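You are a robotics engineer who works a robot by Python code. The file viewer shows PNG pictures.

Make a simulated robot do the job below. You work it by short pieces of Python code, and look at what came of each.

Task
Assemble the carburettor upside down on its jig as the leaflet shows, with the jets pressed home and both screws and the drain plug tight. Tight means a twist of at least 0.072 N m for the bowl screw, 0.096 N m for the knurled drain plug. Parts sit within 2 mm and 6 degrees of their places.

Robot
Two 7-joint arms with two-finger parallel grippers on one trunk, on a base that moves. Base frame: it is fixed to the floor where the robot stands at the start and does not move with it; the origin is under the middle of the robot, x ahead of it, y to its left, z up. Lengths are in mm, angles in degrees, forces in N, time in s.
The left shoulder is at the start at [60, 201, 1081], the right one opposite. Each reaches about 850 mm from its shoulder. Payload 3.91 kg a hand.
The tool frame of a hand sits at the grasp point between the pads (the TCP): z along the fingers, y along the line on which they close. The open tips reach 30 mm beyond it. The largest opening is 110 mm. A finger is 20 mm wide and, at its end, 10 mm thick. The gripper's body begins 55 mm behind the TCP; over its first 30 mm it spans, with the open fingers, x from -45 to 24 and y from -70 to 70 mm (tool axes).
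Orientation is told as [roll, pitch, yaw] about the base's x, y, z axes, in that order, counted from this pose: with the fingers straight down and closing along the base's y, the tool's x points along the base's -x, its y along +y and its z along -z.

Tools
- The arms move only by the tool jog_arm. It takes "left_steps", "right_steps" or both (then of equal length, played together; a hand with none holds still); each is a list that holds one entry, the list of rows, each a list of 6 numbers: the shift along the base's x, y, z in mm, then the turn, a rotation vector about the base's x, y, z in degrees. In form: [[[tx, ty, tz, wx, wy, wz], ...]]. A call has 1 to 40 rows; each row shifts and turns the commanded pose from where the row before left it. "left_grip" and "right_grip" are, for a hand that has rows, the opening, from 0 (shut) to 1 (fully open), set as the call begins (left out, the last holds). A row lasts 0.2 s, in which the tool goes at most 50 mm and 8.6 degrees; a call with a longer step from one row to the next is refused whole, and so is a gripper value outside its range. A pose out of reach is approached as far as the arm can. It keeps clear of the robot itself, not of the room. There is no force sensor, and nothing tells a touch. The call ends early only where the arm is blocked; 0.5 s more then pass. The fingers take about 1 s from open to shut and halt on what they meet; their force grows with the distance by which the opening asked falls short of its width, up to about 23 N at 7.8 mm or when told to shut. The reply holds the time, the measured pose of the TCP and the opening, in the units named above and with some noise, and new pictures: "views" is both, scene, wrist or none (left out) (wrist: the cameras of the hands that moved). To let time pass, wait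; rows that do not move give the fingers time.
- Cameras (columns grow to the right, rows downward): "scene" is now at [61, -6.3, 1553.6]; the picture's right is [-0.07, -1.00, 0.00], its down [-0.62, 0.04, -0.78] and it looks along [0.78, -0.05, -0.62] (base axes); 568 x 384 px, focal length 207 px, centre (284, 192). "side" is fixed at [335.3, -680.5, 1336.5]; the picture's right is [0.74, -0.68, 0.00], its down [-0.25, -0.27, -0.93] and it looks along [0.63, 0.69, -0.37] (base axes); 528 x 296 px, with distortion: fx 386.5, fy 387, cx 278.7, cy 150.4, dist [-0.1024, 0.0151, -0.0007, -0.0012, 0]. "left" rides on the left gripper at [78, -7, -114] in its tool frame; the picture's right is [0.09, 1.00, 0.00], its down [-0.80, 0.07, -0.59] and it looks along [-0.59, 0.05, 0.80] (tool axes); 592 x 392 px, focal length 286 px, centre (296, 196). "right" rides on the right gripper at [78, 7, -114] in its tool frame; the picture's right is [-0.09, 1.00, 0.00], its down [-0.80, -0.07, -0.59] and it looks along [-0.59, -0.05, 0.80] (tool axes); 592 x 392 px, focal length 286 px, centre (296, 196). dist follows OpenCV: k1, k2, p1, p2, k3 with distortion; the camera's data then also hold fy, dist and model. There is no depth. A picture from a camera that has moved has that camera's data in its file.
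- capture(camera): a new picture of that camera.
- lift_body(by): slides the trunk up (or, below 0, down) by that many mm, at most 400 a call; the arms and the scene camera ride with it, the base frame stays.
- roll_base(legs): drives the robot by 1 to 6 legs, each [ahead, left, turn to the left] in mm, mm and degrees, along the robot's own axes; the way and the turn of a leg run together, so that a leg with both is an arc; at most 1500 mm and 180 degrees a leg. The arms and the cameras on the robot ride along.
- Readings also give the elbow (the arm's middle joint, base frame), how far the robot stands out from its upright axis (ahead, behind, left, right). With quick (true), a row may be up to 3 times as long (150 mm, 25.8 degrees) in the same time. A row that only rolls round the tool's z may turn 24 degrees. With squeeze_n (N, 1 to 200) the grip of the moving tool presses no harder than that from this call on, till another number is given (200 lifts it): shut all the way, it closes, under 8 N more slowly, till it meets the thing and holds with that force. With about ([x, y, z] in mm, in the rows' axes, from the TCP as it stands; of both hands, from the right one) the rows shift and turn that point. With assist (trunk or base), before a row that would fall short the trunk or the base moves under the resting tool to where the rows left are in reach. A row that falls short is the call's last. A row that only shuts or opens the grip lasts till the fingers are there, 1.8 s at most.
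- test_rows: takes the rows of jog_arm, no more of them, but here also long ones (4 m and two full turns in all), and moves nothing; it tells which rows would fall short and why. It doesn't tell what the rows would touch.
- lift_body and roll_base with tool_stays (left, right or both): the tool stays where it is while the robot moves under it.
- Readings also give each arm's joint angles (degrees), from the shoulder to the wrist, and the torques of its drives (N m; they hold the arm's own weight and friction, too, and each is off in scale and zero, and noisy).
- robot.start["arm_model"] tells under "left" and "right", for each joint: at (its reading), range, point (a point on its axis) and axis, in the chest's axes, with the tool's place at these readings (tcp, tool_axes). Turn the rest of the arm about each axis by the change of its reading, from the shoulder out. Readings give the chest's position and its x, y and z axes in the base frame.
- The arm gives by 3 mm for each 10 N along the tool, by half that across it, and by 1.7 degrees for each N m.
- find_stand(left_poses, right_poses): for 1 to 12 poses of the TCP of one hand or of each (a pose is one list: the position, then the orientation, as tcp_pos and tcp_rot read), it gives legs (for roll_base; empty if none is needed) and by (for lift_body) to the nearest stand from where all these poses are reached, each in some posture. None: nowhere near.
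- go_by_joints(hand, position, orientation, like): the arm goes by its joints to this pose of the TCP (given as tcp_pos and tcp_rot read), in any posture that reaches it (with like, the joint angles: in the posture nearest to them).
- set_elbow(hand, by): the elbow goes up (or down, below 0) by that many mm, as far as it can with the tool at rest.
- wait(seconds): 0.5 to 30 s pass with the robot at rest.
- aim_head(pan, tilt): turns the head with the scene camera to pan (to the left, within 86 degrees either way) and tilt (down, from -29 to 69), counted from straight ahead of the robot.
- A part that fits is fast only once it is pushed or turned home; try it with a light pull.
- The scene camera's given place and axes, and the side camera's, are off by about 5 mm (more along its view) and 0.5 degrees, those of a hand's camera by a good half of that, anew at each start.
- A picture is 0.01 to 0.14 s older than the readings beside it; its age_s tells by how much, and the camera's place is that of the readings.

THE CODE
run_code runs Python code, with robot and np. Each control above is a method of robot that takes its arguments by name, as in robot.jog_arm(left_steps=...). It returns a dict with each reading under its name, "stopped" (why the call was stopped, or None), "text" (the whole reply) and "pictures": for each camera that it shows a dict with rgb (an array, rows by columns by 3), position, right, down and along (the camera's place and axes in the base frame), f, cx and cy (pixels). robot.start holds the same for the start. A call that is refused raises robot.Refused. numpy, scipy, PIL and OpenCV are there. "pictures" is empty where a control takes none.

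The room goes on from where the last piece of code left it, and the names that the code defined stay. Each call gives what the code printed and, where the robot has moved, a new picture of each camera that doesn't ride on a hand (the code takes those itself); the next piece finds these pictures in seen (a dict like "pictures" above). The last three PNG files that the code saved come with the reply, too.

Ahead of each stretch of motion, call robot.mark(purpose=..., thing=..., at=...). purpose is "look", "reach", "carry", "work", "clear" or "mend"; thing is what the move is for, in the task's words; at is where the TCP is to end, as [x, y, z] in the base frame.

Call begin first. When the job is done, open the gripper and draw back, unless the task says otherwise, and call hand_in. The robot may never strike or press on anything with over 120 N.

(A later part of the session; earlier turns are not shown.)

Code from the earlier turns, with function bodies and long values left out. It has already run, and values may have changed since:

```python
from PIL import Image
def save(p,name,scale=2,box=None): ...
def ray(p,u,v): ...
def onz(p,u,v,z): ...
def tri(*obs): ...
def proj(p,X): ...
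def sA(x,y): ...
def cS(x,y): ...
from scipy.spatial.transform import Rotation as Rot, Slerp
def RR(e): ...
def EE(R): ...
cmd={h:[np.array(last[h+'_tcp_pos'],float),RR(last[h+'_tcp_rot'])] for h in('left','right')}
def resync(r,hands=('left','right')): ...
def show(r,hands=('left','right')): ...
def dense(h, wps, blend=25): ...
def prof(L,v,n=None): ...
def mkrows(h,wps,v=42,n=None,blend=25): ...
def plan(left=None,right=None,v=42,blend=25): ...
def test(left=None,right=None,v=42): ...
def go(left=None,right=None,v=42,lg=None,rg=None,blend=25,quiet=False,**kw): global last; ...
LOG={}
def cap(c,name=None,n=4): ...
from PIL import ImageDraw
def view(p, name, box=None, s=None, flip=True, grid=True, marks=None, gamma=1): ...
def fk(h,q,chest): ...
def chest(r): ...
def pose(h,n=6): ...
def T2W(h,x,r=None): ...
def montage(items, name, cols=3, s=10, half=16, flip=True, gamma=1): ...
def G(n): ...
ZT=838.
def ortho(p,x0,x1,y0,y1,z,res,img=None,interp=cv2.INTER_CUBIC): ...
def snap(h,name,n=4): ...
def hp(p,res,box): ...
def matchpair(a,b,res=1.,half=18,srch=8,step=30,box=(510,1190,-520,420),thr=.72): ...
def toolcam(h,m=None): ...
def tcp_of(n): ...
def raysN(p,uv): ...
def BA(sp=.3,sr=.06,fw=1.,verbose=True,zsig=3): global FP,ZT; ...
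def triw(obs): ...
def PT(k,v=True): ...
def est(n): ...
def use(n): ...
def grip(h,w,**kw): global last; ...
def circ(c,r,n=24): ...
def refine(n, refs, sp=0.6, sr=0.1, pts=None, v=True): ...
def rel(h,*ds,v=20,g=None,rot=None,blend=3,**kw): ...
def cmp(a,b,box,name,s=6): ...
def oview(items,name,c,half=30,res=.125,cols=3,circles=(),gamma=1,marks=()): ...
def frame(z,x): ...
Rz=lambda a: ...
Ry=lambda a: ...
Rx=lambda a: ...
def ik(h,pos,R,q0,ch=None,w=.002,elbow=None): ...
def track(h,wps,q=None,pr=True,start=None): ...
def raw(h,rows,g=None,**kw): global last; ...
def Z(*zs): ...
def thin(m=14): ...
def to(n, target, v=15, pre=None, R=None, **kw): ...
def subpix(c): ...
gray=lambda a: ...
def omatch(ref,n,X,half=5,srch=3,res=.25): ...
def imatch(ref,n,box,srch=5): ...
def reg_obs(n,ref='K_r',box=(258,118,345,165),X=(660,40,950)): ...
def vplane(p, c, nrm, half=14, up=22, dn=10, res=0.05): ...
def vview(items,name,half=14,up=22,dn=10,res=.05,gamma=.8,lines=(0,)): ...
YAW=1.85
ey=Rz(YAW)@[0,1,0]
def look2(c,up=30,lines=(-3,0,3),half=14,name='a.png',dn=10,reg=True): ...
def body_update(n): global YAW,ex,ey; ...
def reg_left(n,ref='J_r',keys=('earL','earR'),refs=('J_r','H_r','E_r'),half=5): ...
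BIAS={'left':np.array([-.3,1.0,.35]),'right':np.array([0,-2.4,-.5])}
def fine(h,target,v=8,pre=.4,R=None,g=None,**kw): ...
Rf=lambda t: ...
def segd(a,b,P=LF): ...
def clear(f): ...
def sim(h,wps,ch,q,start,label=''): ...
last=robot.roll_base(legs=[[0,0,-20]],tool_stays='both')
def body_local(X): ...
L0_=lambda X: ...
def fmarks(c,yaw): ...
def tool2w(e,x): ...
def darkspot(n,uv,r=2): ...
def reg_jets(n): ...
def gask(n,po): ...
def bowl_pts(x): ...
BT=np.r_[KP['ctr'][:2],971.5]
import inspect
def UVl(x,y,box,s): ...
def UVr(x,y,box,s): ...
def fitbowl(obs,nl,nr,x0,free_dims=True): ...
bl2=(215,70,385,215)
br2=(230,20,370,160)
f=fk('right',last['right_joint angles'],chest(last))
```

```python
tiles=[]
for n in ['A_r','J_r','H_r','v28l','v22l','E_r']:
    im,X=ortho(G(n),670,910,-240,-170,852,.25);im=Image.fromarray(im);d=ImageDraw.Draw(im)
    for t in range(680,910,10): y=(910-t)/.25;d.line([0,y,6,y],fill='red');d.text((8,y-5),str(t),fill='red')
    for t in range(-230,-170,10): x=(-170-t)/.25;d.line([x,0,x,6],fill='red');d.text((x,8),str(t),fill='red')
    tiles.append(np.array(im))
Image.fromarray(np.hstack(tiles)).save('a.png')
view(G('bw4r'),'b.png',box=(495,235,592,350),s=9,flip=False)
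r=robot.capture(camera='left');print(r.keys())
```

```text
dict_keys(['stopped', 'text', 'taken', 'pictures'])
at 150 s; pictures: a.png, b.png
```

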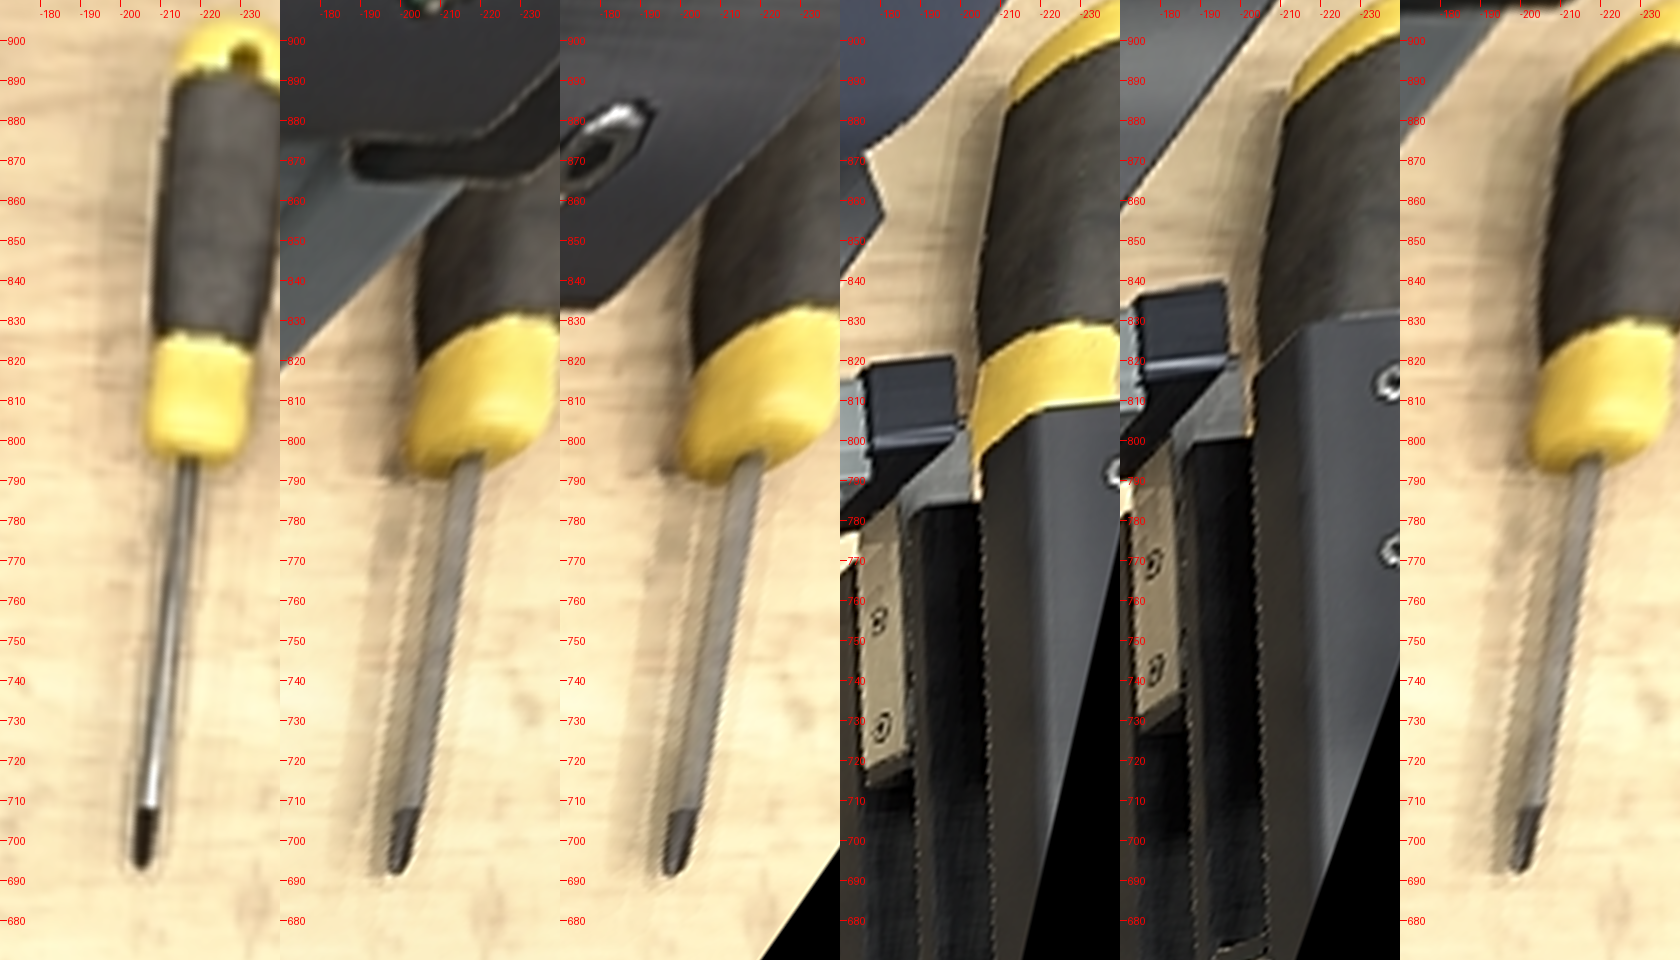

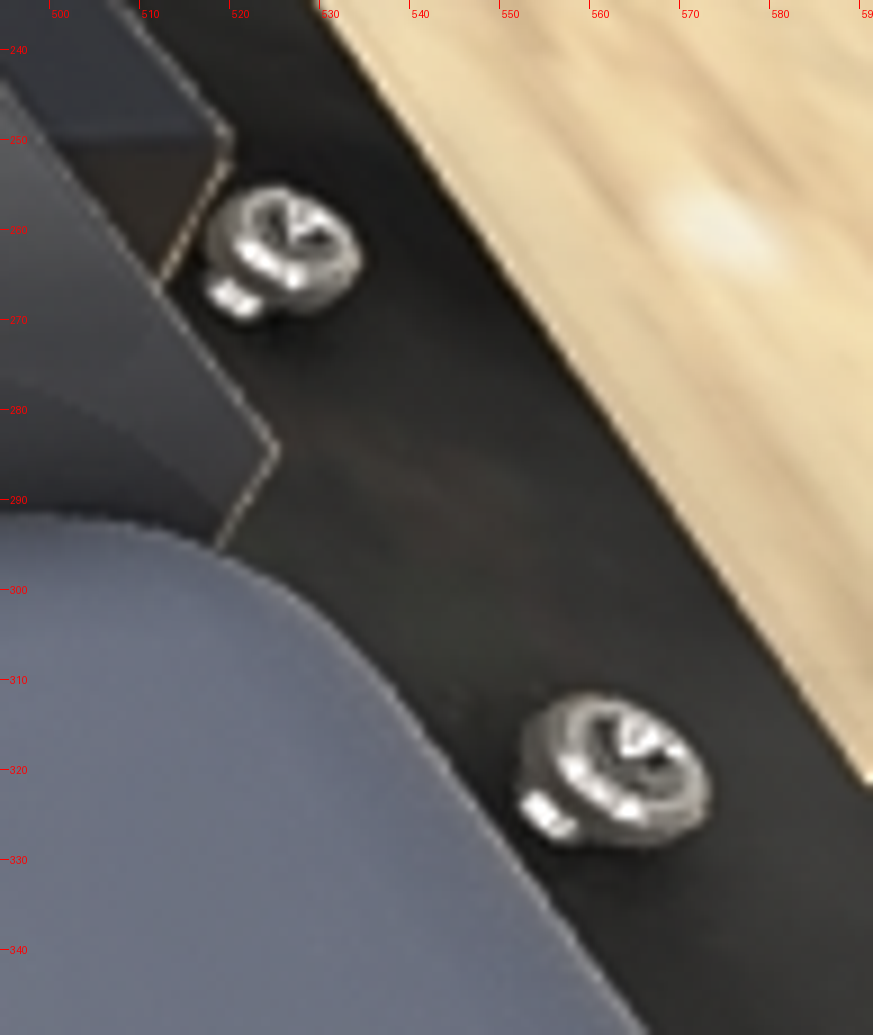

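```python
from scipy.spatial import cKDTree
def boxpts(lo,hi,st=5):
    ax=[np.linspace(a,b,max(2,int(np.ceil((b-a)/st))+1)) for a,b in zip(lo,hi)]
    g=np.stack(np.meshgrid(*ax,indexing='ij'),-1);m=np.zeros(g.shape[:3],bool);m[[0,-1]]=1;m[:,[0,-1]]=1;m[:,:,[0,-1]]=1
    return g[m]
def handpts(h,w):
    cy=-7 if h=='left' else 7
    P=[boxpts([-45,-70,-85],[24,70,-55]),boxpts([-45,-62,-135],[35,62,-85],8),boxpts([30,cy-22,-150],[102,cy+22,-98],8),boxpts([-42,-42,-230],[42,42,-135],10)]
    for s in(1,-1):
        for (t,z0,z1,hw) in((10,2,30,10),(20,-55,2,12)):
            a,b=sorted([s*w/2,s*min(w/2+t,70)]);P.append(boxpts([-hw,a,z0],[hw,b,z1],3))
    return np.vstack(P)
def hw_(h,p,R,w): return p+handpts(h,w)@R.T
ENV={'bowl':BT+boxpts([-26,-26,0],[26,26,27.6],2)@Rz(YAW).T,'boss':BT+boxpts([-9,-9,27],[9,9,32.7],2),'ears':BT+boxpts([-8,-42,-8],[8,42,6],2)@Rz(YAW).T,'jig':boxpts([620,5,841],[700,115,962],6),'rack':boxpts([797,-135,841],[829,150,866],4)}
ENVT={k:cKDTree(v) for k,v in ENV.items()}
def chk(left=None,right=None,wl=25,wr=110,blend=25,start=None,N=None):
    sv={h:list(cmd[h]) for h in cmd}
    if start: cmd.update(start)
    D={h:(dense(h,w,blend) if w else None) for h,w in(('left',left),('right',right))}
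    st={h:list(cmd[h]) for h in cmd};cmd.update(sv)
    N=N or int(max(d[0] for d in D.values() if d)/12)+2;m={}
    for u in np.linspace(0,1,N):
        P={}
        for h,w in(('left',wl),('right',wr)):
            d=D[h];p,R=(d[1](u*d[0]),d[2](u*d[0])) if d else st[h];P[h]=hw_(h,p,R,w)
            if d:
                for k,t in ENVT.items():
                    v=t.query(P[h],distance_upper_bound=60)[0].min()
                    if v<m.get(h[0]+k,(60,))[0]: m[h[0]+k]=(round(v,1),round(u,2))
                v=P[h][:,2].min()-ZT
                if v<m.get(h[0]+'bench',(60,))[0]: m[h[0]+'bench']=(round(v,1),round(u,2))
        v=cKDTree(P['left']).query(P['right'],distance_upper_bound=100)[0].min()
        if v<m.get('hands',(100,))[0]: m['hands']=(round(v,1),round(u,2))
    print({k:(float(a),float(b)) for k,(a,b) in m.items()})
    return {h:([d[1](d[0]),d[2](d[0])] if d else st[h]) for h,d in D.items()}
S1=np.array([812.35,-26.4,873.]);S2=np.array([812.7,-66.5,873.5])
EL=BT+34.55*ey+[0,0,6];ER=BT-34.55*ey+[0,0,6];print(EL,ER)
q=last['left_joint angles'];ch=chest(last)
for yw in(-90,90):
    Rs=RR([0,0,yw+YAW]);p0=cmd['left'][0]
    W1=[(p0+[0,0,45],None),([750,35,1060],None if 0 else Rot.from_matrix([cmd['left'][1],Rs]).mean().as_matrix()),([812.4,-22,1000],Rs),([812.4,-22.4,897],None)]
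    q1,e=sim('left',W1,ch,q,cmd['left'],f'yaw{yw} pick')
    s=chk(left=W1,wl=25)
    test(left=W1)
    W2=[([812.4,-22,1030],None),(EL+[0,4,65],None),(EL+[0,4,33],None)]
    q2,e2=sim('left',W2,ch,q1,e,'  earL');s2=chk(left=W2,wl=8,start=s)
    W3=[(EL+[0,4,65],None),([812.4,-50,1050],None),([812.4,-70.5,1000],None),([812.4,-70.5,897],None)]
    q3,e3=sim('left',W3,ch,q2,e2,'  pick2');s3=chk(left=W3,wl=25,start=s2)
    W4=[([812.4,-70.5,1050],None),(ER+[0,-4,75],None),(ER+[0,-4,33],None)]
    q4,e4=sim('left',W4,ch,q3,e3,'  earR');s4=chk(left=W4,wl=8,start=s3)
```

```text
[659.1  95.2 977.5] [660.7  26.1 977.5]
yaw-90 pick q [ -7.8  51.8 -18.6  90.6  -9.   38.  -65.3] err 0.0 elb [ 636.    54.  1347.7] {'up': 210, 'elb': 234, 'fore': 177, 'wr': 124, 'cam': 90, 'body': 89} q7rng -65.0 88.0
{'lbowl': (0.4, 0.0), 'lboss': (2.7, 0.02), 'lears': (2.0, 0.0), 'ljig': (17.6, 0.0), 'hands': (13.2, 0.96), 'lrack': (1.0, 1.0), 'lbench': (26.7, 1.0)}
every row is in reach
  earL q [-12.9  12.2 -27.4 126.5 -22.   39.9 -65.7] err 0.0 elb [ 475.   177.5 1454.9] {'up': 210, 'elb': 234, 'fore': 122, 'wr': 76, 'cam': 26, 'body': 96} q7rng -66.0 -64.0
{'ljig': (18.5, 1.0), 'lrack': (1.0, 0.0), 'lbench': (26.7, 0.0), 'hands': (13.3, 0.06), 'lbowl': (2.6, 1.0), 'lboss': (7.3, 0.84), 'lears': (3.0, 1.0)}
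  pick2 q [-11.6  55.2 -17.   86.6  -9.5  40.4 -59.6] err 0.0 elb [ 635.7   28.1 1339.5] {'up': 216, 'elb': 243, 'fore': 122, 'wr': 76, 'cam': 26, 'body': 96} q7rng -66.0 -59.0
{'lbowl': (2.6, 0.03), 'lboss': (9.3, 0.15), 'lears': (5.3, 0.0), 'ljig': (18.5, 0.0), 'hands': (11.9, 0.94), 'lrack': (1.0, 1.0), 'lbench': (26.7, 1.0)}
  earR q [-21.9  19.1 -22.9 123.7 -19.9  40.4 -53. ] err 0.0 elb [ 496.7  140.2 1453.2] {'up': 216, 'elb': 243, 'fore': 183, 'wr': 150, 'cam': 82, 'body': 173} q7rng -60.0 -53.0
{'lrack': (1.0, 0.0), 'lbench': (26.7, 0.0), 'hands': (11.9, 0.06), 'lbowl': (2.6, 1.0), 'lears': (3.0, 1.0), 'ljig': (18.5, 1.0), 'lboss': (17.9, 1.0)}
yaw90 pick q [-19.5  56.8 -37.   90.7  16.4  38.8  96. ] err 0.0 elb [ 617.6   -6.4 1345.2] {'up': 235, 'elb': 273, 'fore': 183, 'wr': 127, 'cam': 175, 'body': 89} q7rng 71.0 99.0
{'lbowl': (0.4, 0.0), 'lboss': (2.7, 0.02), 'lears': (2.0, 0.0), 'ljig': (17.6, 0.0), 'hands': (13.3, 1.0), 'lrack': (1.0, 1.0), 'lbench': (26.7, 1.0)}
every row is in reach
  earL q [-38.8  18.7 -58.1 126.5  -5.5  37.5  98.6] err 0.0 elb [ 470.9  123.4 1463.1] {'up': 235, 'elb': 273, 'fore': 122, 'wr': 76, 'cam': 167, 'body': 75} q7rng 96.0 103.0
{'lbowl': (2.6, 1.0), 'ljig': (18.5, 1.0), 'lrack': (1.0, 0.0), 'lbench': (26.7, 0.0), 'hands': (13.3, 0.0), 'lboss': (7.3, 0.84), 'lears': (3.0, 1.0)}
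  pick2 q [-23.2  60.1 -35.7  86.6  15.9  41.1 102.4] err 0.0 elb [ 611.2  -31.1 1337.1] {'up': 242, 'elb': 286, 'fore': 122, 'wr': 76, 'cam': 167, 'body': 75} q7rng 99.0 105.0
{'lbowl': (2.6, 0.03), 'lboss': (9.3, 0.15), 'lears': (5.3, 0.0), 'ljig': (18.5, 0.0), 'hands': (11.9, 0.91), 'lrack': (1.0, 1.0), 'lbench': (26.7, 1.0)}
  earR q [-45.   25.9 -51.3 123.7  -0.2  38.3 108.5] err 0.0 elb [ 476.1   79.1 1460.4] {'up': 242, 'elb': 286, 'fore': 184, 'wr': 150, 'cam': 243, 'body': 152} q7rng 102.0 112.0
{'ljig': (18.5, 1.0), 'lrack': (1.0, 0.0), 'lbench': (26.7, 0.0), 'hands': (11.9, 0.09), 'lbowl': (2.6, 1.0), 'lears': (3.0, 1.0), 'lboss': (17.9, 1.0)}
at 150 s; pictures: scene, side
```

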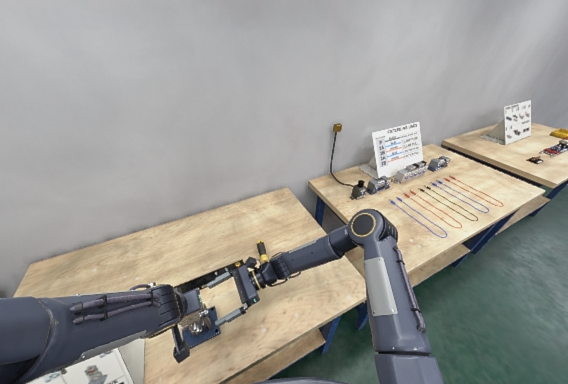

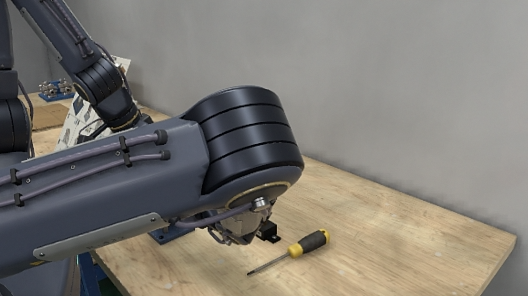

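```python
robot.mark(purpose="clear",thing="bowl",at=[648,61,1056])
raw('left',Z(2.2,.3,0,0),g=62)
Rs=RR([0,0,-90+YAW]);p0=cmd['left'][0]
robot.mark(purpose="reach",thing="bowl screw",at=[812.4,-22.4,897])
W1=[(p0+[0,0,45],None),([750,35,1060],Rot.from_matrix([cmd['left'][1],Rs]).mean().as_matrix()),([813,-22,1000],Rs),([813,-22,922],None)]
chk(left=W1,wl=62)
go(left=W1,v=36,blend=25)
snap('left','s1l');snap('right','s1r')
view(G('s1l'),'a.png',s=2,marks=[S1,S2]);view(G('s1r'),'b.png',s=2,flip=False)
```

```text
left [ 649.7   59.8 1012.2] [ -0.2 -24.7   1.1] w 61.5 q [-61.1  13.7 -64.4 144.1 -72.5  15.3  85.8] elb [429.9, 140.8, 1469.6]
t 150.7 stopped None chest [251.8, -58.8, 1136.8] base [244.9, -59.9, -20.3]
{'lbowl': (4.2, 0.0), 'lboss': (21.1, 0.02), 'lears': (4.4, 0.0), 'ljig': (20.1, 0.0), 'hands': (13.9, 1.0), 'lrack': (29.9, 1.0), 'lbench': (51.7, 1.0)}
left [813. -24. 921.] [  0.    0.  -88.8] w 61.5 q [-10.8  48.4 -20.8  91.6  -7.   40.7 -66.6] elb [625.2, 55.4, 1363.8]
t 155.2 stopped None chest [252.9, -59.7, 1136.0] base [244.9, -59.9, -20.3]
 err [ 0. -2. -1.]
at 155 s; pictures: scene, side, a.png, b.png
```

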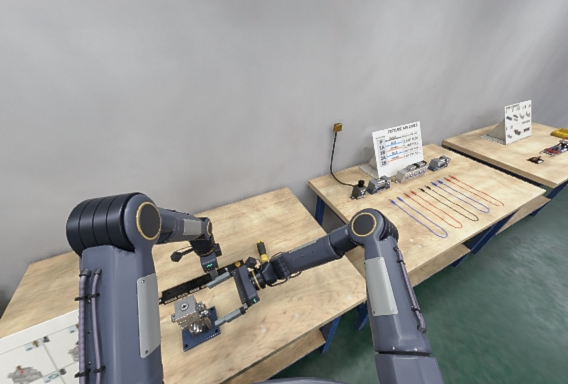

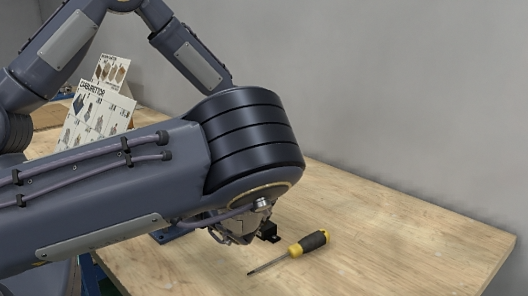

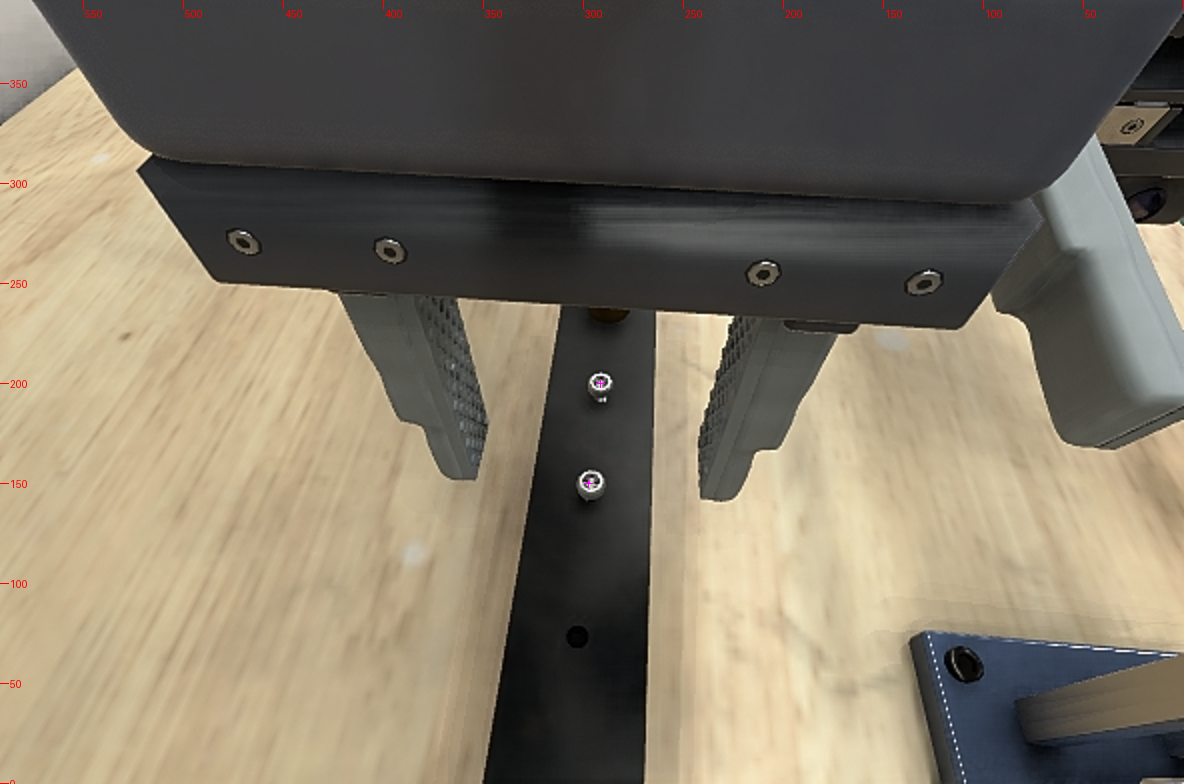

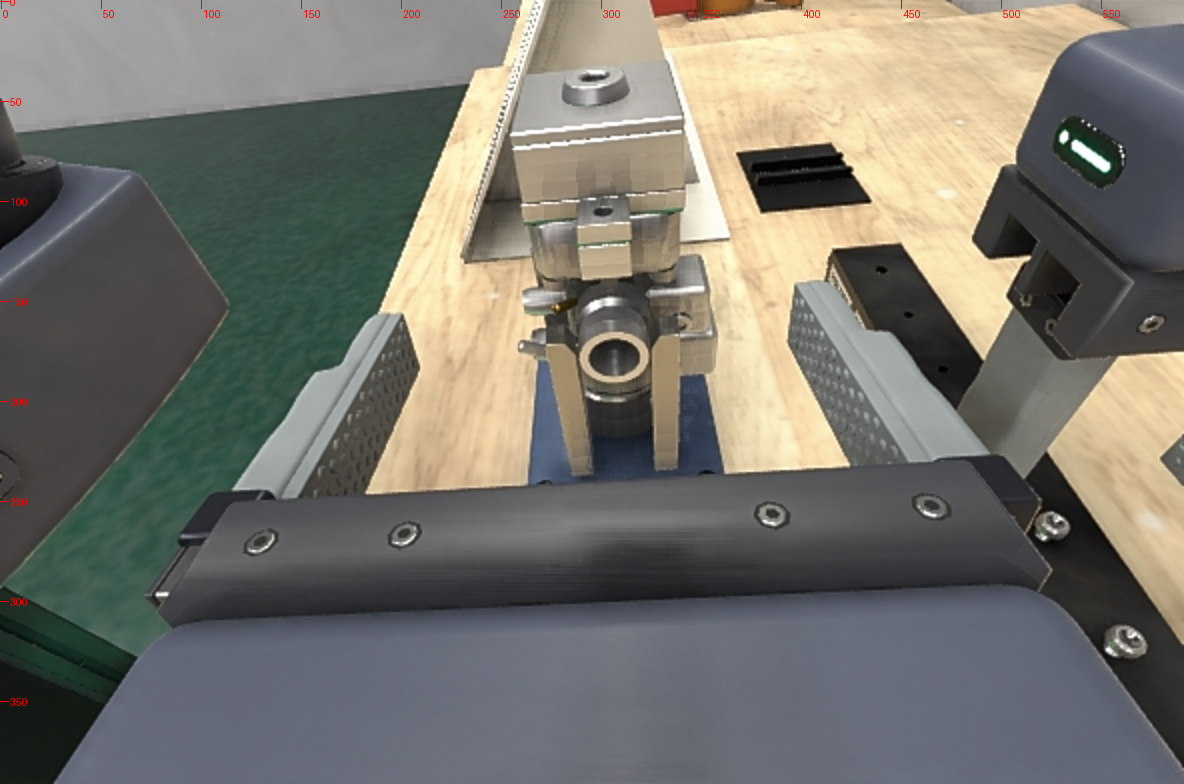

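```python
e=refine('s1l',['K_l','P_l','E_l','A_r','J_r'])
b=(272,132,312,212);view(G('s1l'),'a.png',box=b,s=12,marks=[S1,S2])
oview([('s1l',873.),('s1r',873.),('P_l',873.)],'b.png',[812.5,-26.4],half=10,res=.05,circles=[(812.35,-26.4,4.25)])
oview([('s1l',873.),('s1r',873.),('P_l',873.)],'c.png',[812.5,-66.5],half=10,res=.05,circles=[(812.7,-66.5,4.25)])
print(BIAS)
```

```text
s1l 44 pts rms 0.99 e [0.35, 0.21, -0.07, 0.04, 0.02, -0.02] tcp [812.05, -23.91, 920.78] [-0.01, -0.04, -88.89]
{'left': array([ 0. , -0.6,  0.2]), 'right': array([ 0. , -2.4, -0.5])}
at 155 s; pictures: a.png, b.png, c.png
```

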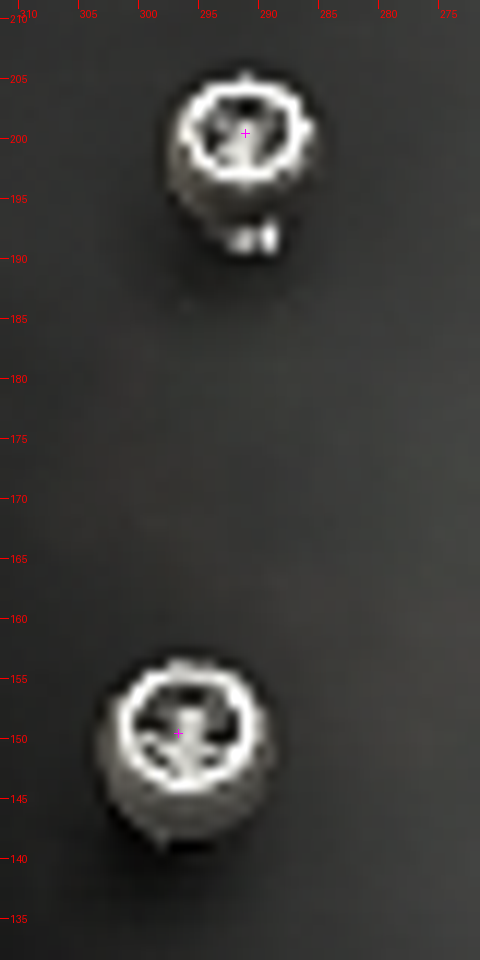

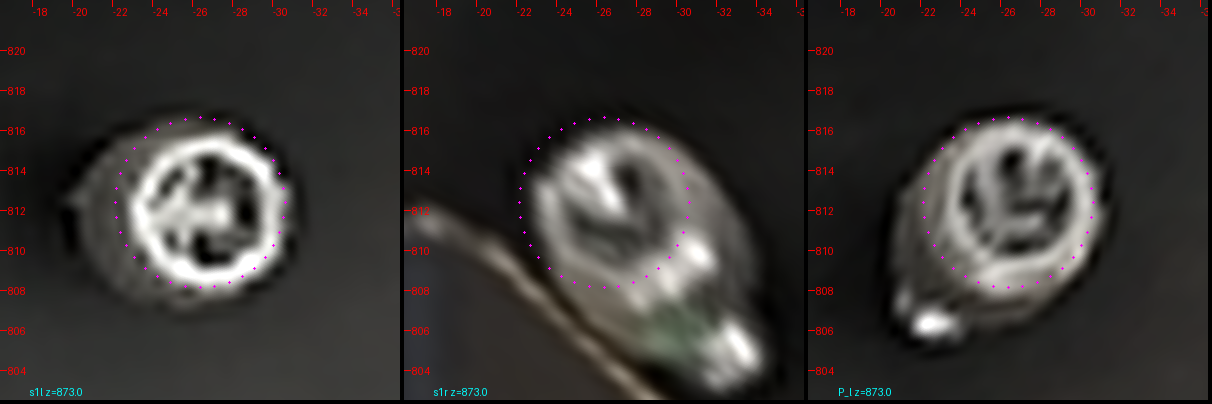

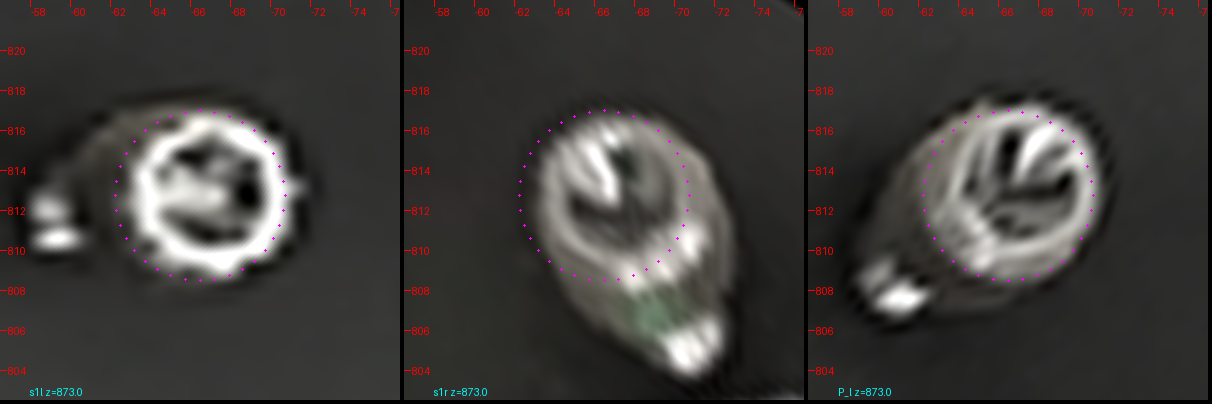

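```python
S1=np.array([811.9,-26.7,873.3]);S2=np.array([813.1,-66.8,873.3])
BIAS['left']=np.array([-.3,-1.2,-.6])
fine('left',S1+4.5*ey+[0,0,24.4],v=6,pre=.5,g=18)
snap('left','s2l');e=refine('s2l',['K_l','P_l','s1l','A_r'])
view(G('s2l'),'a.png',box=(255,120,335,200),s=12,marks=[S1,S2])
print(Rot.from_matrix(e[1]).inv().apply(S1-e[0]))
```

```text
left [813.2 -21.9 898.2] [ -0.3   0.  -88.8] w 18.1 q [ -9.1  51.2 -20.3  91.4  -6.9  38.1 -67. ] elb [629.9, 51.1, 1352.5]
t 156.6 stopped None chest [252.9, -59.7, 1135.9] base [244.9, -59.9, -20.3]
 err [ 1.1 -0.9 -0.1]
s2l 40 pts rms 1.48 e [-0.53, -0.54, -0.68, -0.05, -0.02, -0.06] tcp [812.12, -21.83, 897.28] [-0.18, -0.06, -88.9]
[-4.8 -0.2 24. ]
at 157 s; pictures: scene, side, a.png
```

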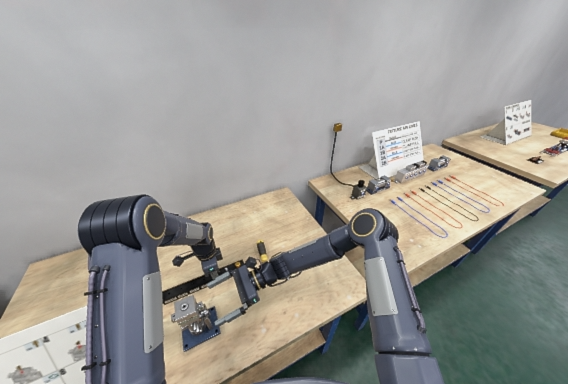

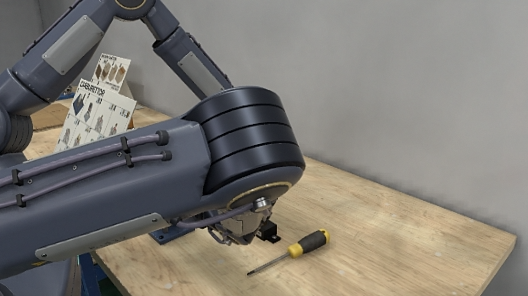

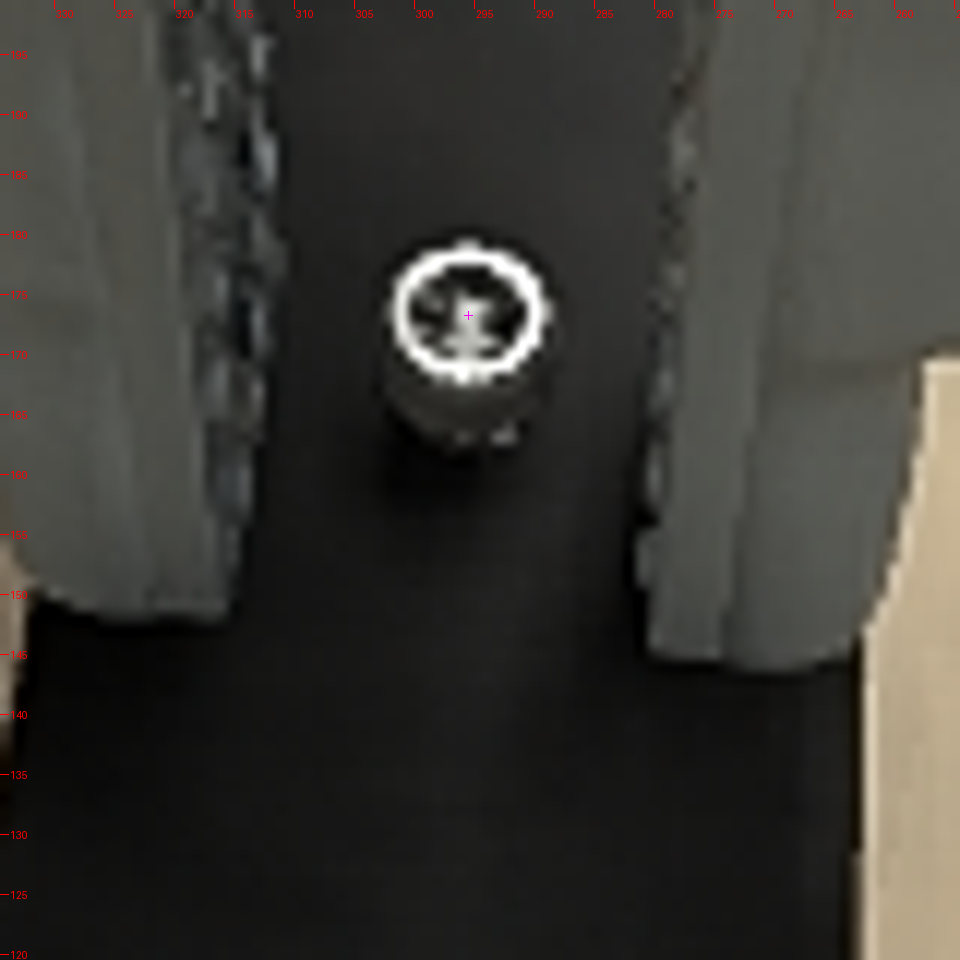

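```python
grip('left',0)
snap('left','s3l')
robot.mark(purpose="carry",thing="bowl screw",at=[float(x) for x in EL+[0,4.8,33]])
rel('left',[0,0,28],v=10)
snap('left','s4l');snap('right','s4r')
view(G('s3l'),'a.png',box=(270,140,320,195),s=12);view(G('s4l'),'b.png',box=(270,140,320,195),s=12)
view(G('s4r'),'c.png',box=(500,180,592,270),s=10,flip=False)
```

```text
left [813.3 -21.5 898.4] [ -0.3   0.  -88.8] w 7.8 q [ -9.   51.2 -20.2  91.3  -6.9  38.2 -67. ] elb [629.9, 51.1, 1352.5]
t 157.4 stopped None chest [252.9, -59.7, 1136.0] base [244.9, -59.9, -20.3]
left [811.1 -23.1 926.2] [ -0.3   0.  -88.8] w 7.8 q [-10.6  47.7 -20.5  91.7  -7.4  41.5 -66.5] elb [619.4, 54.0, 1364.8]
t 158.7 stopped None chest [252.8, -59.7, 1135.9] base [244.9, -59.9, -20.3]
 err [-1.  -2.1 -0.1]
at 159 s; pictures: scene, side, a.png, b.png, c.png
```

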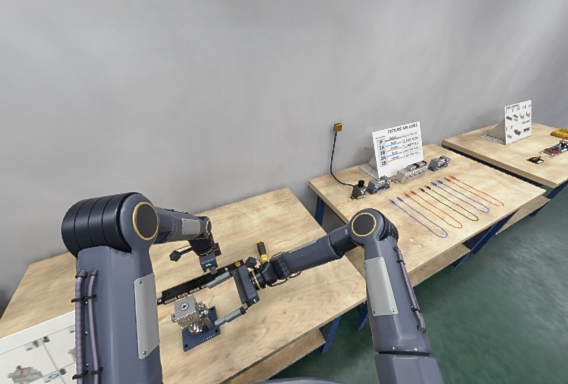

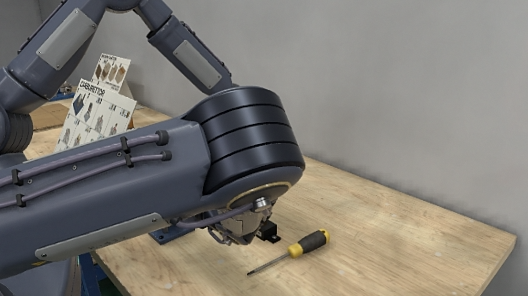

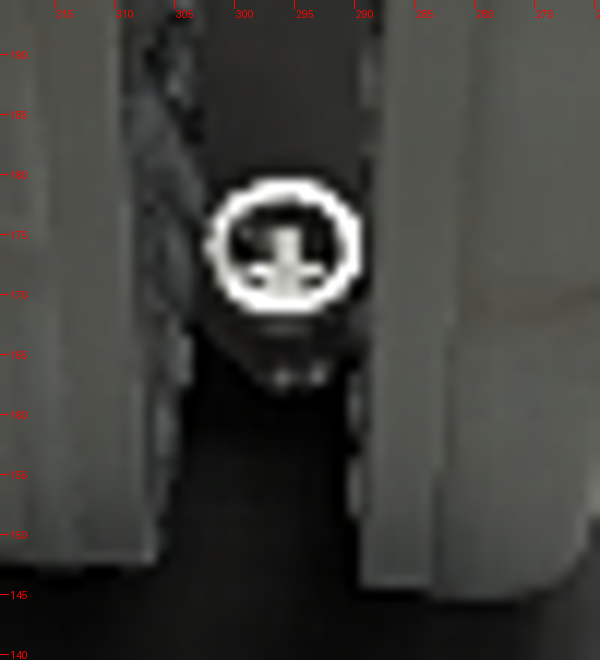

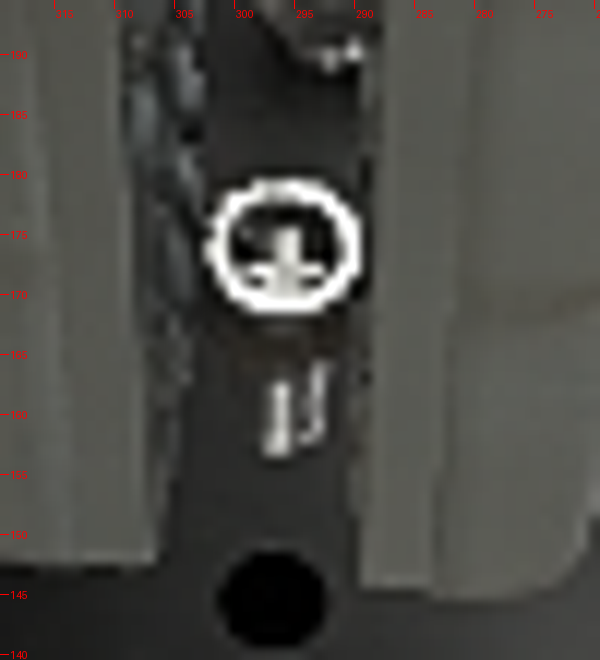

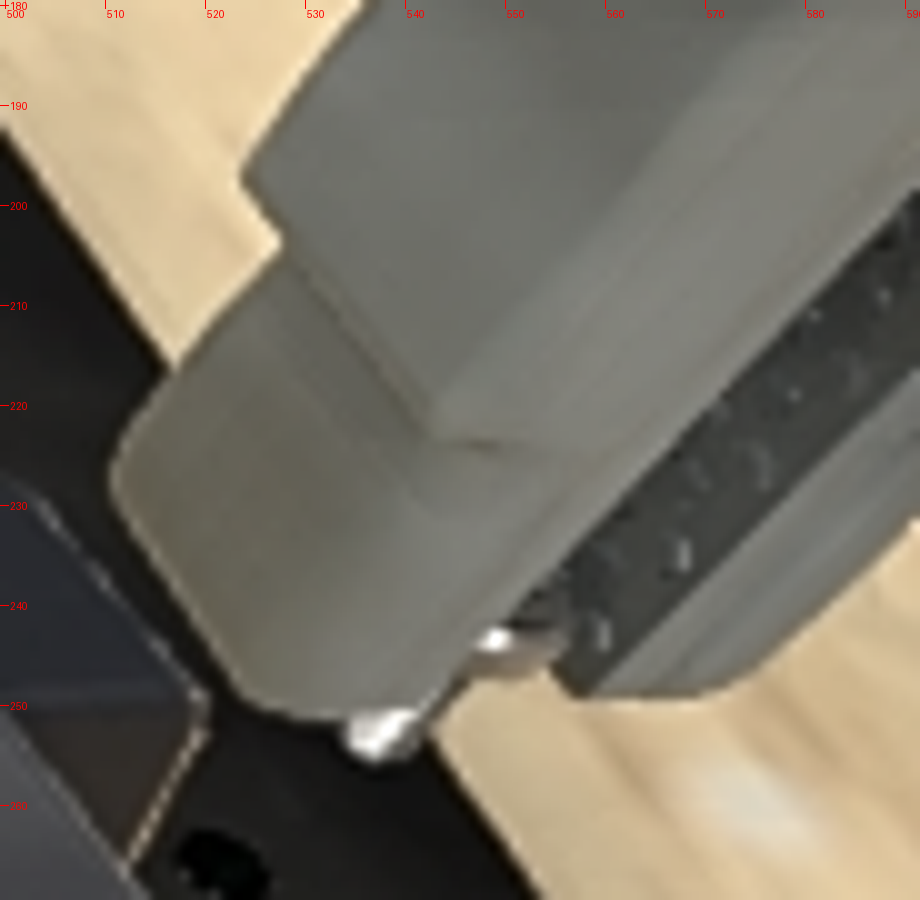

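```python
tc=toolcam('left')
def onx(p,u,v,x):
    o,d=ray(p,u,v);return o+d*(x-o[0])/d[0]
hd=onz(tc,295.8,174.0,24.0);print('head',hd,'tip edge',onx(tc,296,156.3,hd[0]+2))
tgt=EL+4.9*ey+[0,0,63]
W2=[([812,-20,990],None),([750,70,1062],None),(tgt+[0,0,18]-BIAS['left'],None),(tgt-BIAS['left'],None)]
chk(left=W2,wl=8);sim('left',W2,chest(last),last['left_joint angles'],cmd['left'])
go(left=W2,v=32,blend=30)
snap('left','s5l');snap('right','s5r')
view(G('s5l'),'a.png',box=(220,100,370,240),s=7,marks=[EL]);view(G('s5r'),'b.png',box=(250,0,350,130),s=8,flip=False,marks=[EL+[0,0,25]])
```

```text
head [-5.4  0.  24. ] tip edge [-3.4 -0.1 41.5]
{'ljig': (46.0, 0.0), 'lrack': (30.3, 0.0), 'lbench': (56.0, 0.0), 'hands': (13.0, 0.0), 'lbowl': (12.9, 1.0), 'lboss': (22.5, 1.0), 'lears': (33.6, 1.0)}
 q [-16.5   6.4 -28.  124.6 -22.7  47.9 -64.7] err 0.0 elb [ 447.7  195.5 1455.1] {'up': 220, 'elb': 250, 'fore': 142, 'wr': 79, 'cam': 40, 'body': 94} q7rng -70.0 -65.0
left [ 659.1  100.6 1040.7] [ -0.4   0.  -88.9] w 7.8 q [-17.3   6.3 -28.7 124.8 -22.6  48.1 -64.9] elb [442.8, 194.1, 1453.0]
t 161.5 stopped None chest [252.4, -59.2, 1136.1] base [244.9, -59.9, -20.3]
 err [-0.2 -0.7 -0.4]
at 162 s; pictures: scene, side, a.png, b.png
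```

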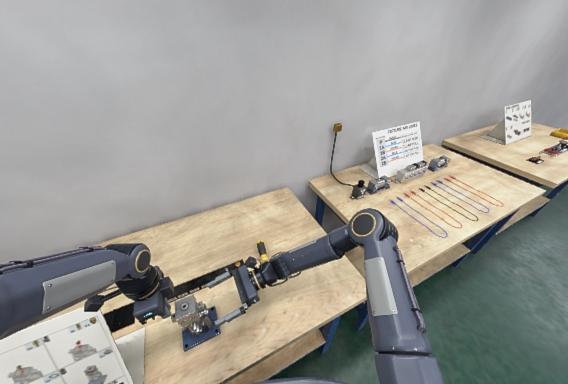

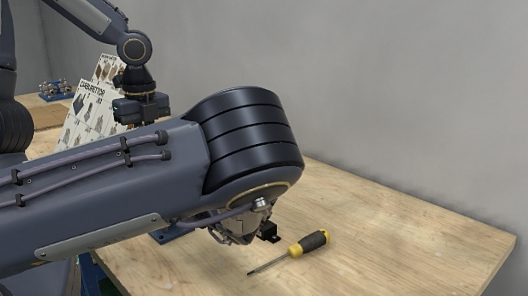

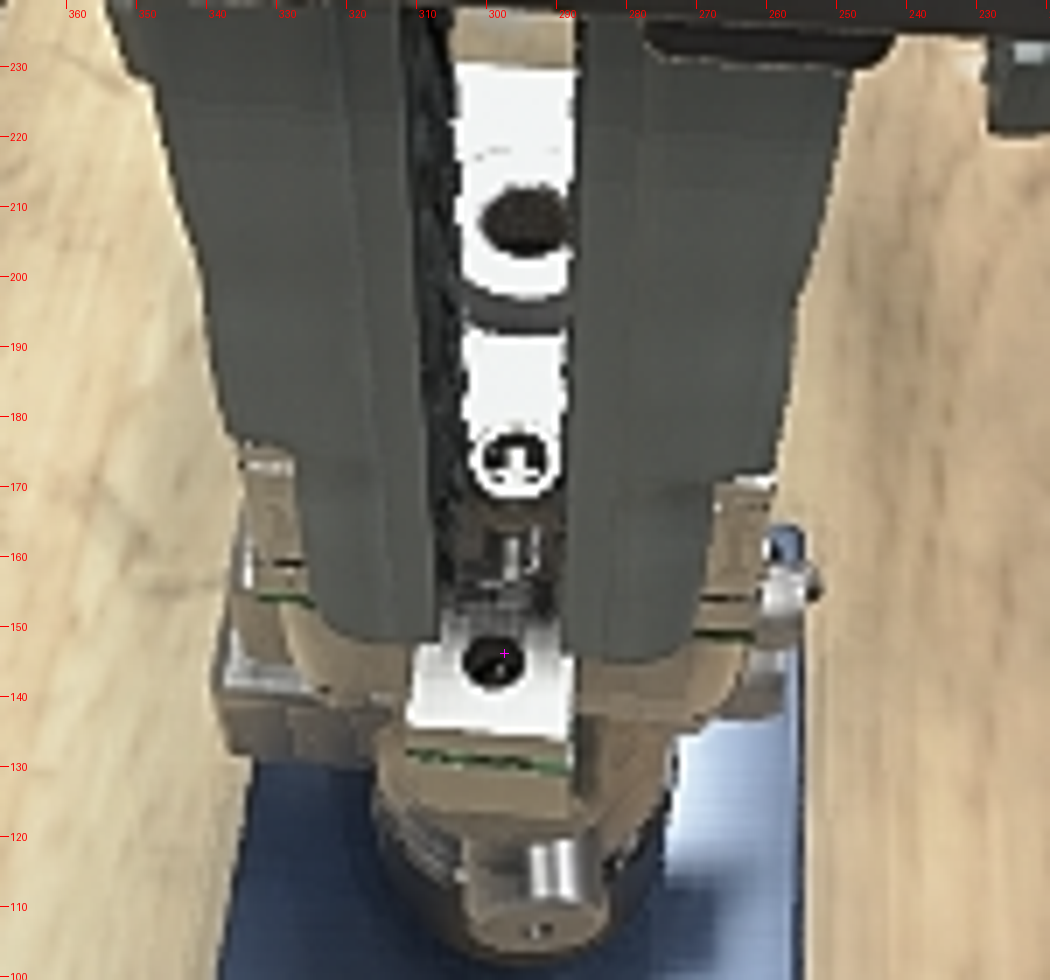

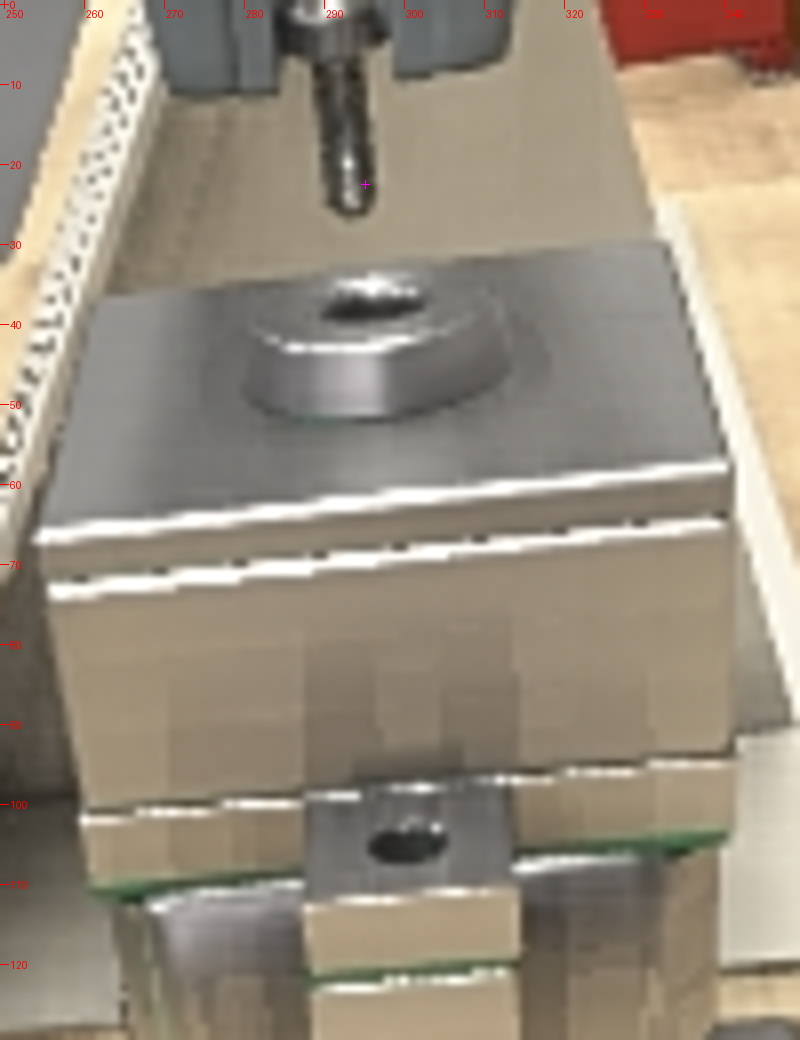

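```python
bx=(220,100,370,240);br=(250,0,350,130)
hole=UVl(493,661,bx,7);boss=UVl(526,221,bx,7);print(hole,boss)
e=refine('s5l',['J_r','H_r','E_r','bw2l','A_l'])
print('hole',onz(G('s5l'),*hole,977.5),'boss',onz(G('s5l'),*boss,1003.7))
po=reg_obs('s5r',box=(258,138,345,165))
for nm,xy,z in(('holeR',(407,845),977.5),('boss',(374,297),1004.2),('tnR',(33,540),999.1),('tfR',(730,464),999.1),('tnL',(92,298),999.1),('tfL',(667,238),999.1)):
    print(nm,onz(po,*UVr(*xy,br,8),z),onz(G('s5r'),*UVr(*xy,br,8),z))
def ony(p,u,v,y):
    o,d=ray(p,u,v);return o+d*(y-o[1])/d[1]
for nm,xy in(('tip',(352,211)),('neck',(337,55)),('fing',(277,96)),('fing',(395,80))): print(nm,ony(po,*UVr(*xy,br,8),95))
print('pred head',e[0]+e[1]@[-5.4,0,24],'tip',e[0]+e[1]@[-5.4,0,41])
```

```text
[299.1 145.1] [294.4 207.9]
s5l 35 pts rms 0.67 e [0.23, -1.26, -0.15, -0.1, -0.0, -0.09] tcp [658.21, 101.14, 1041.2] [-0.34, -0.07, -88.93]
hole [660.3  94.6 977.5] boss [ 661.    59.7 1003.7]
obs shift [-0.17, -0.12] 0.92
holeR [661.2  26.6 977.5] [661.   23.6 977.5]
boss [ 660.6   64.6 1004.2] [ 660.6   59.9 1004.2]
tnR [635.4  35.9 999.1] [635.8  32.1 999.1]
tfR [686.4  38.  999.1] [685.8  34.  999.1]
tnL [634.4  88.2 999.1] [635.   83.5 999.1]
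tfL [685.5  88.7 999.1] [685.1  83.7 999.1]
tip [ 657.9   95.  1002. ]
neck [ 657.8   95.  1014. ]
fing [ 652.3   95.  1011.5]
fing [ 662.6   95.  1011.7]
pred head [ 658.2   95.7 1017.2] tip [ 658.1   95.7 1000.2]
at 162 s; pictures: none, as the robot has not moved
```

```python
rel('left',[1.7,-1.6,-7],[0,0,-14.5],v=8)
snap('left','s6l');snap('right','s6r')
view(G('s6l'),'a.png',box=(270,135,325,200),s=16,gamma=.7);view(G('s6r'),'b.png',box=(250,0,350,70),s=8,flip=False)
```

```text
left [ 661.4   97.5 1019.1] [ -0.3   0.1 -88.8] w 7.8 q [-15.4  10.4 -29.  125.7 -21.6  42.7 -66. ] elb [466.0, 179.5, 1455.1]
t 162.8 stopped None chest [251.8, -59.0, 1136.0] base [244.9, -59.9, -20.3]
 err [ 0.4 -2.2 -0.5]
at 163 s; pictures: scene, side, a.png, b.png
```

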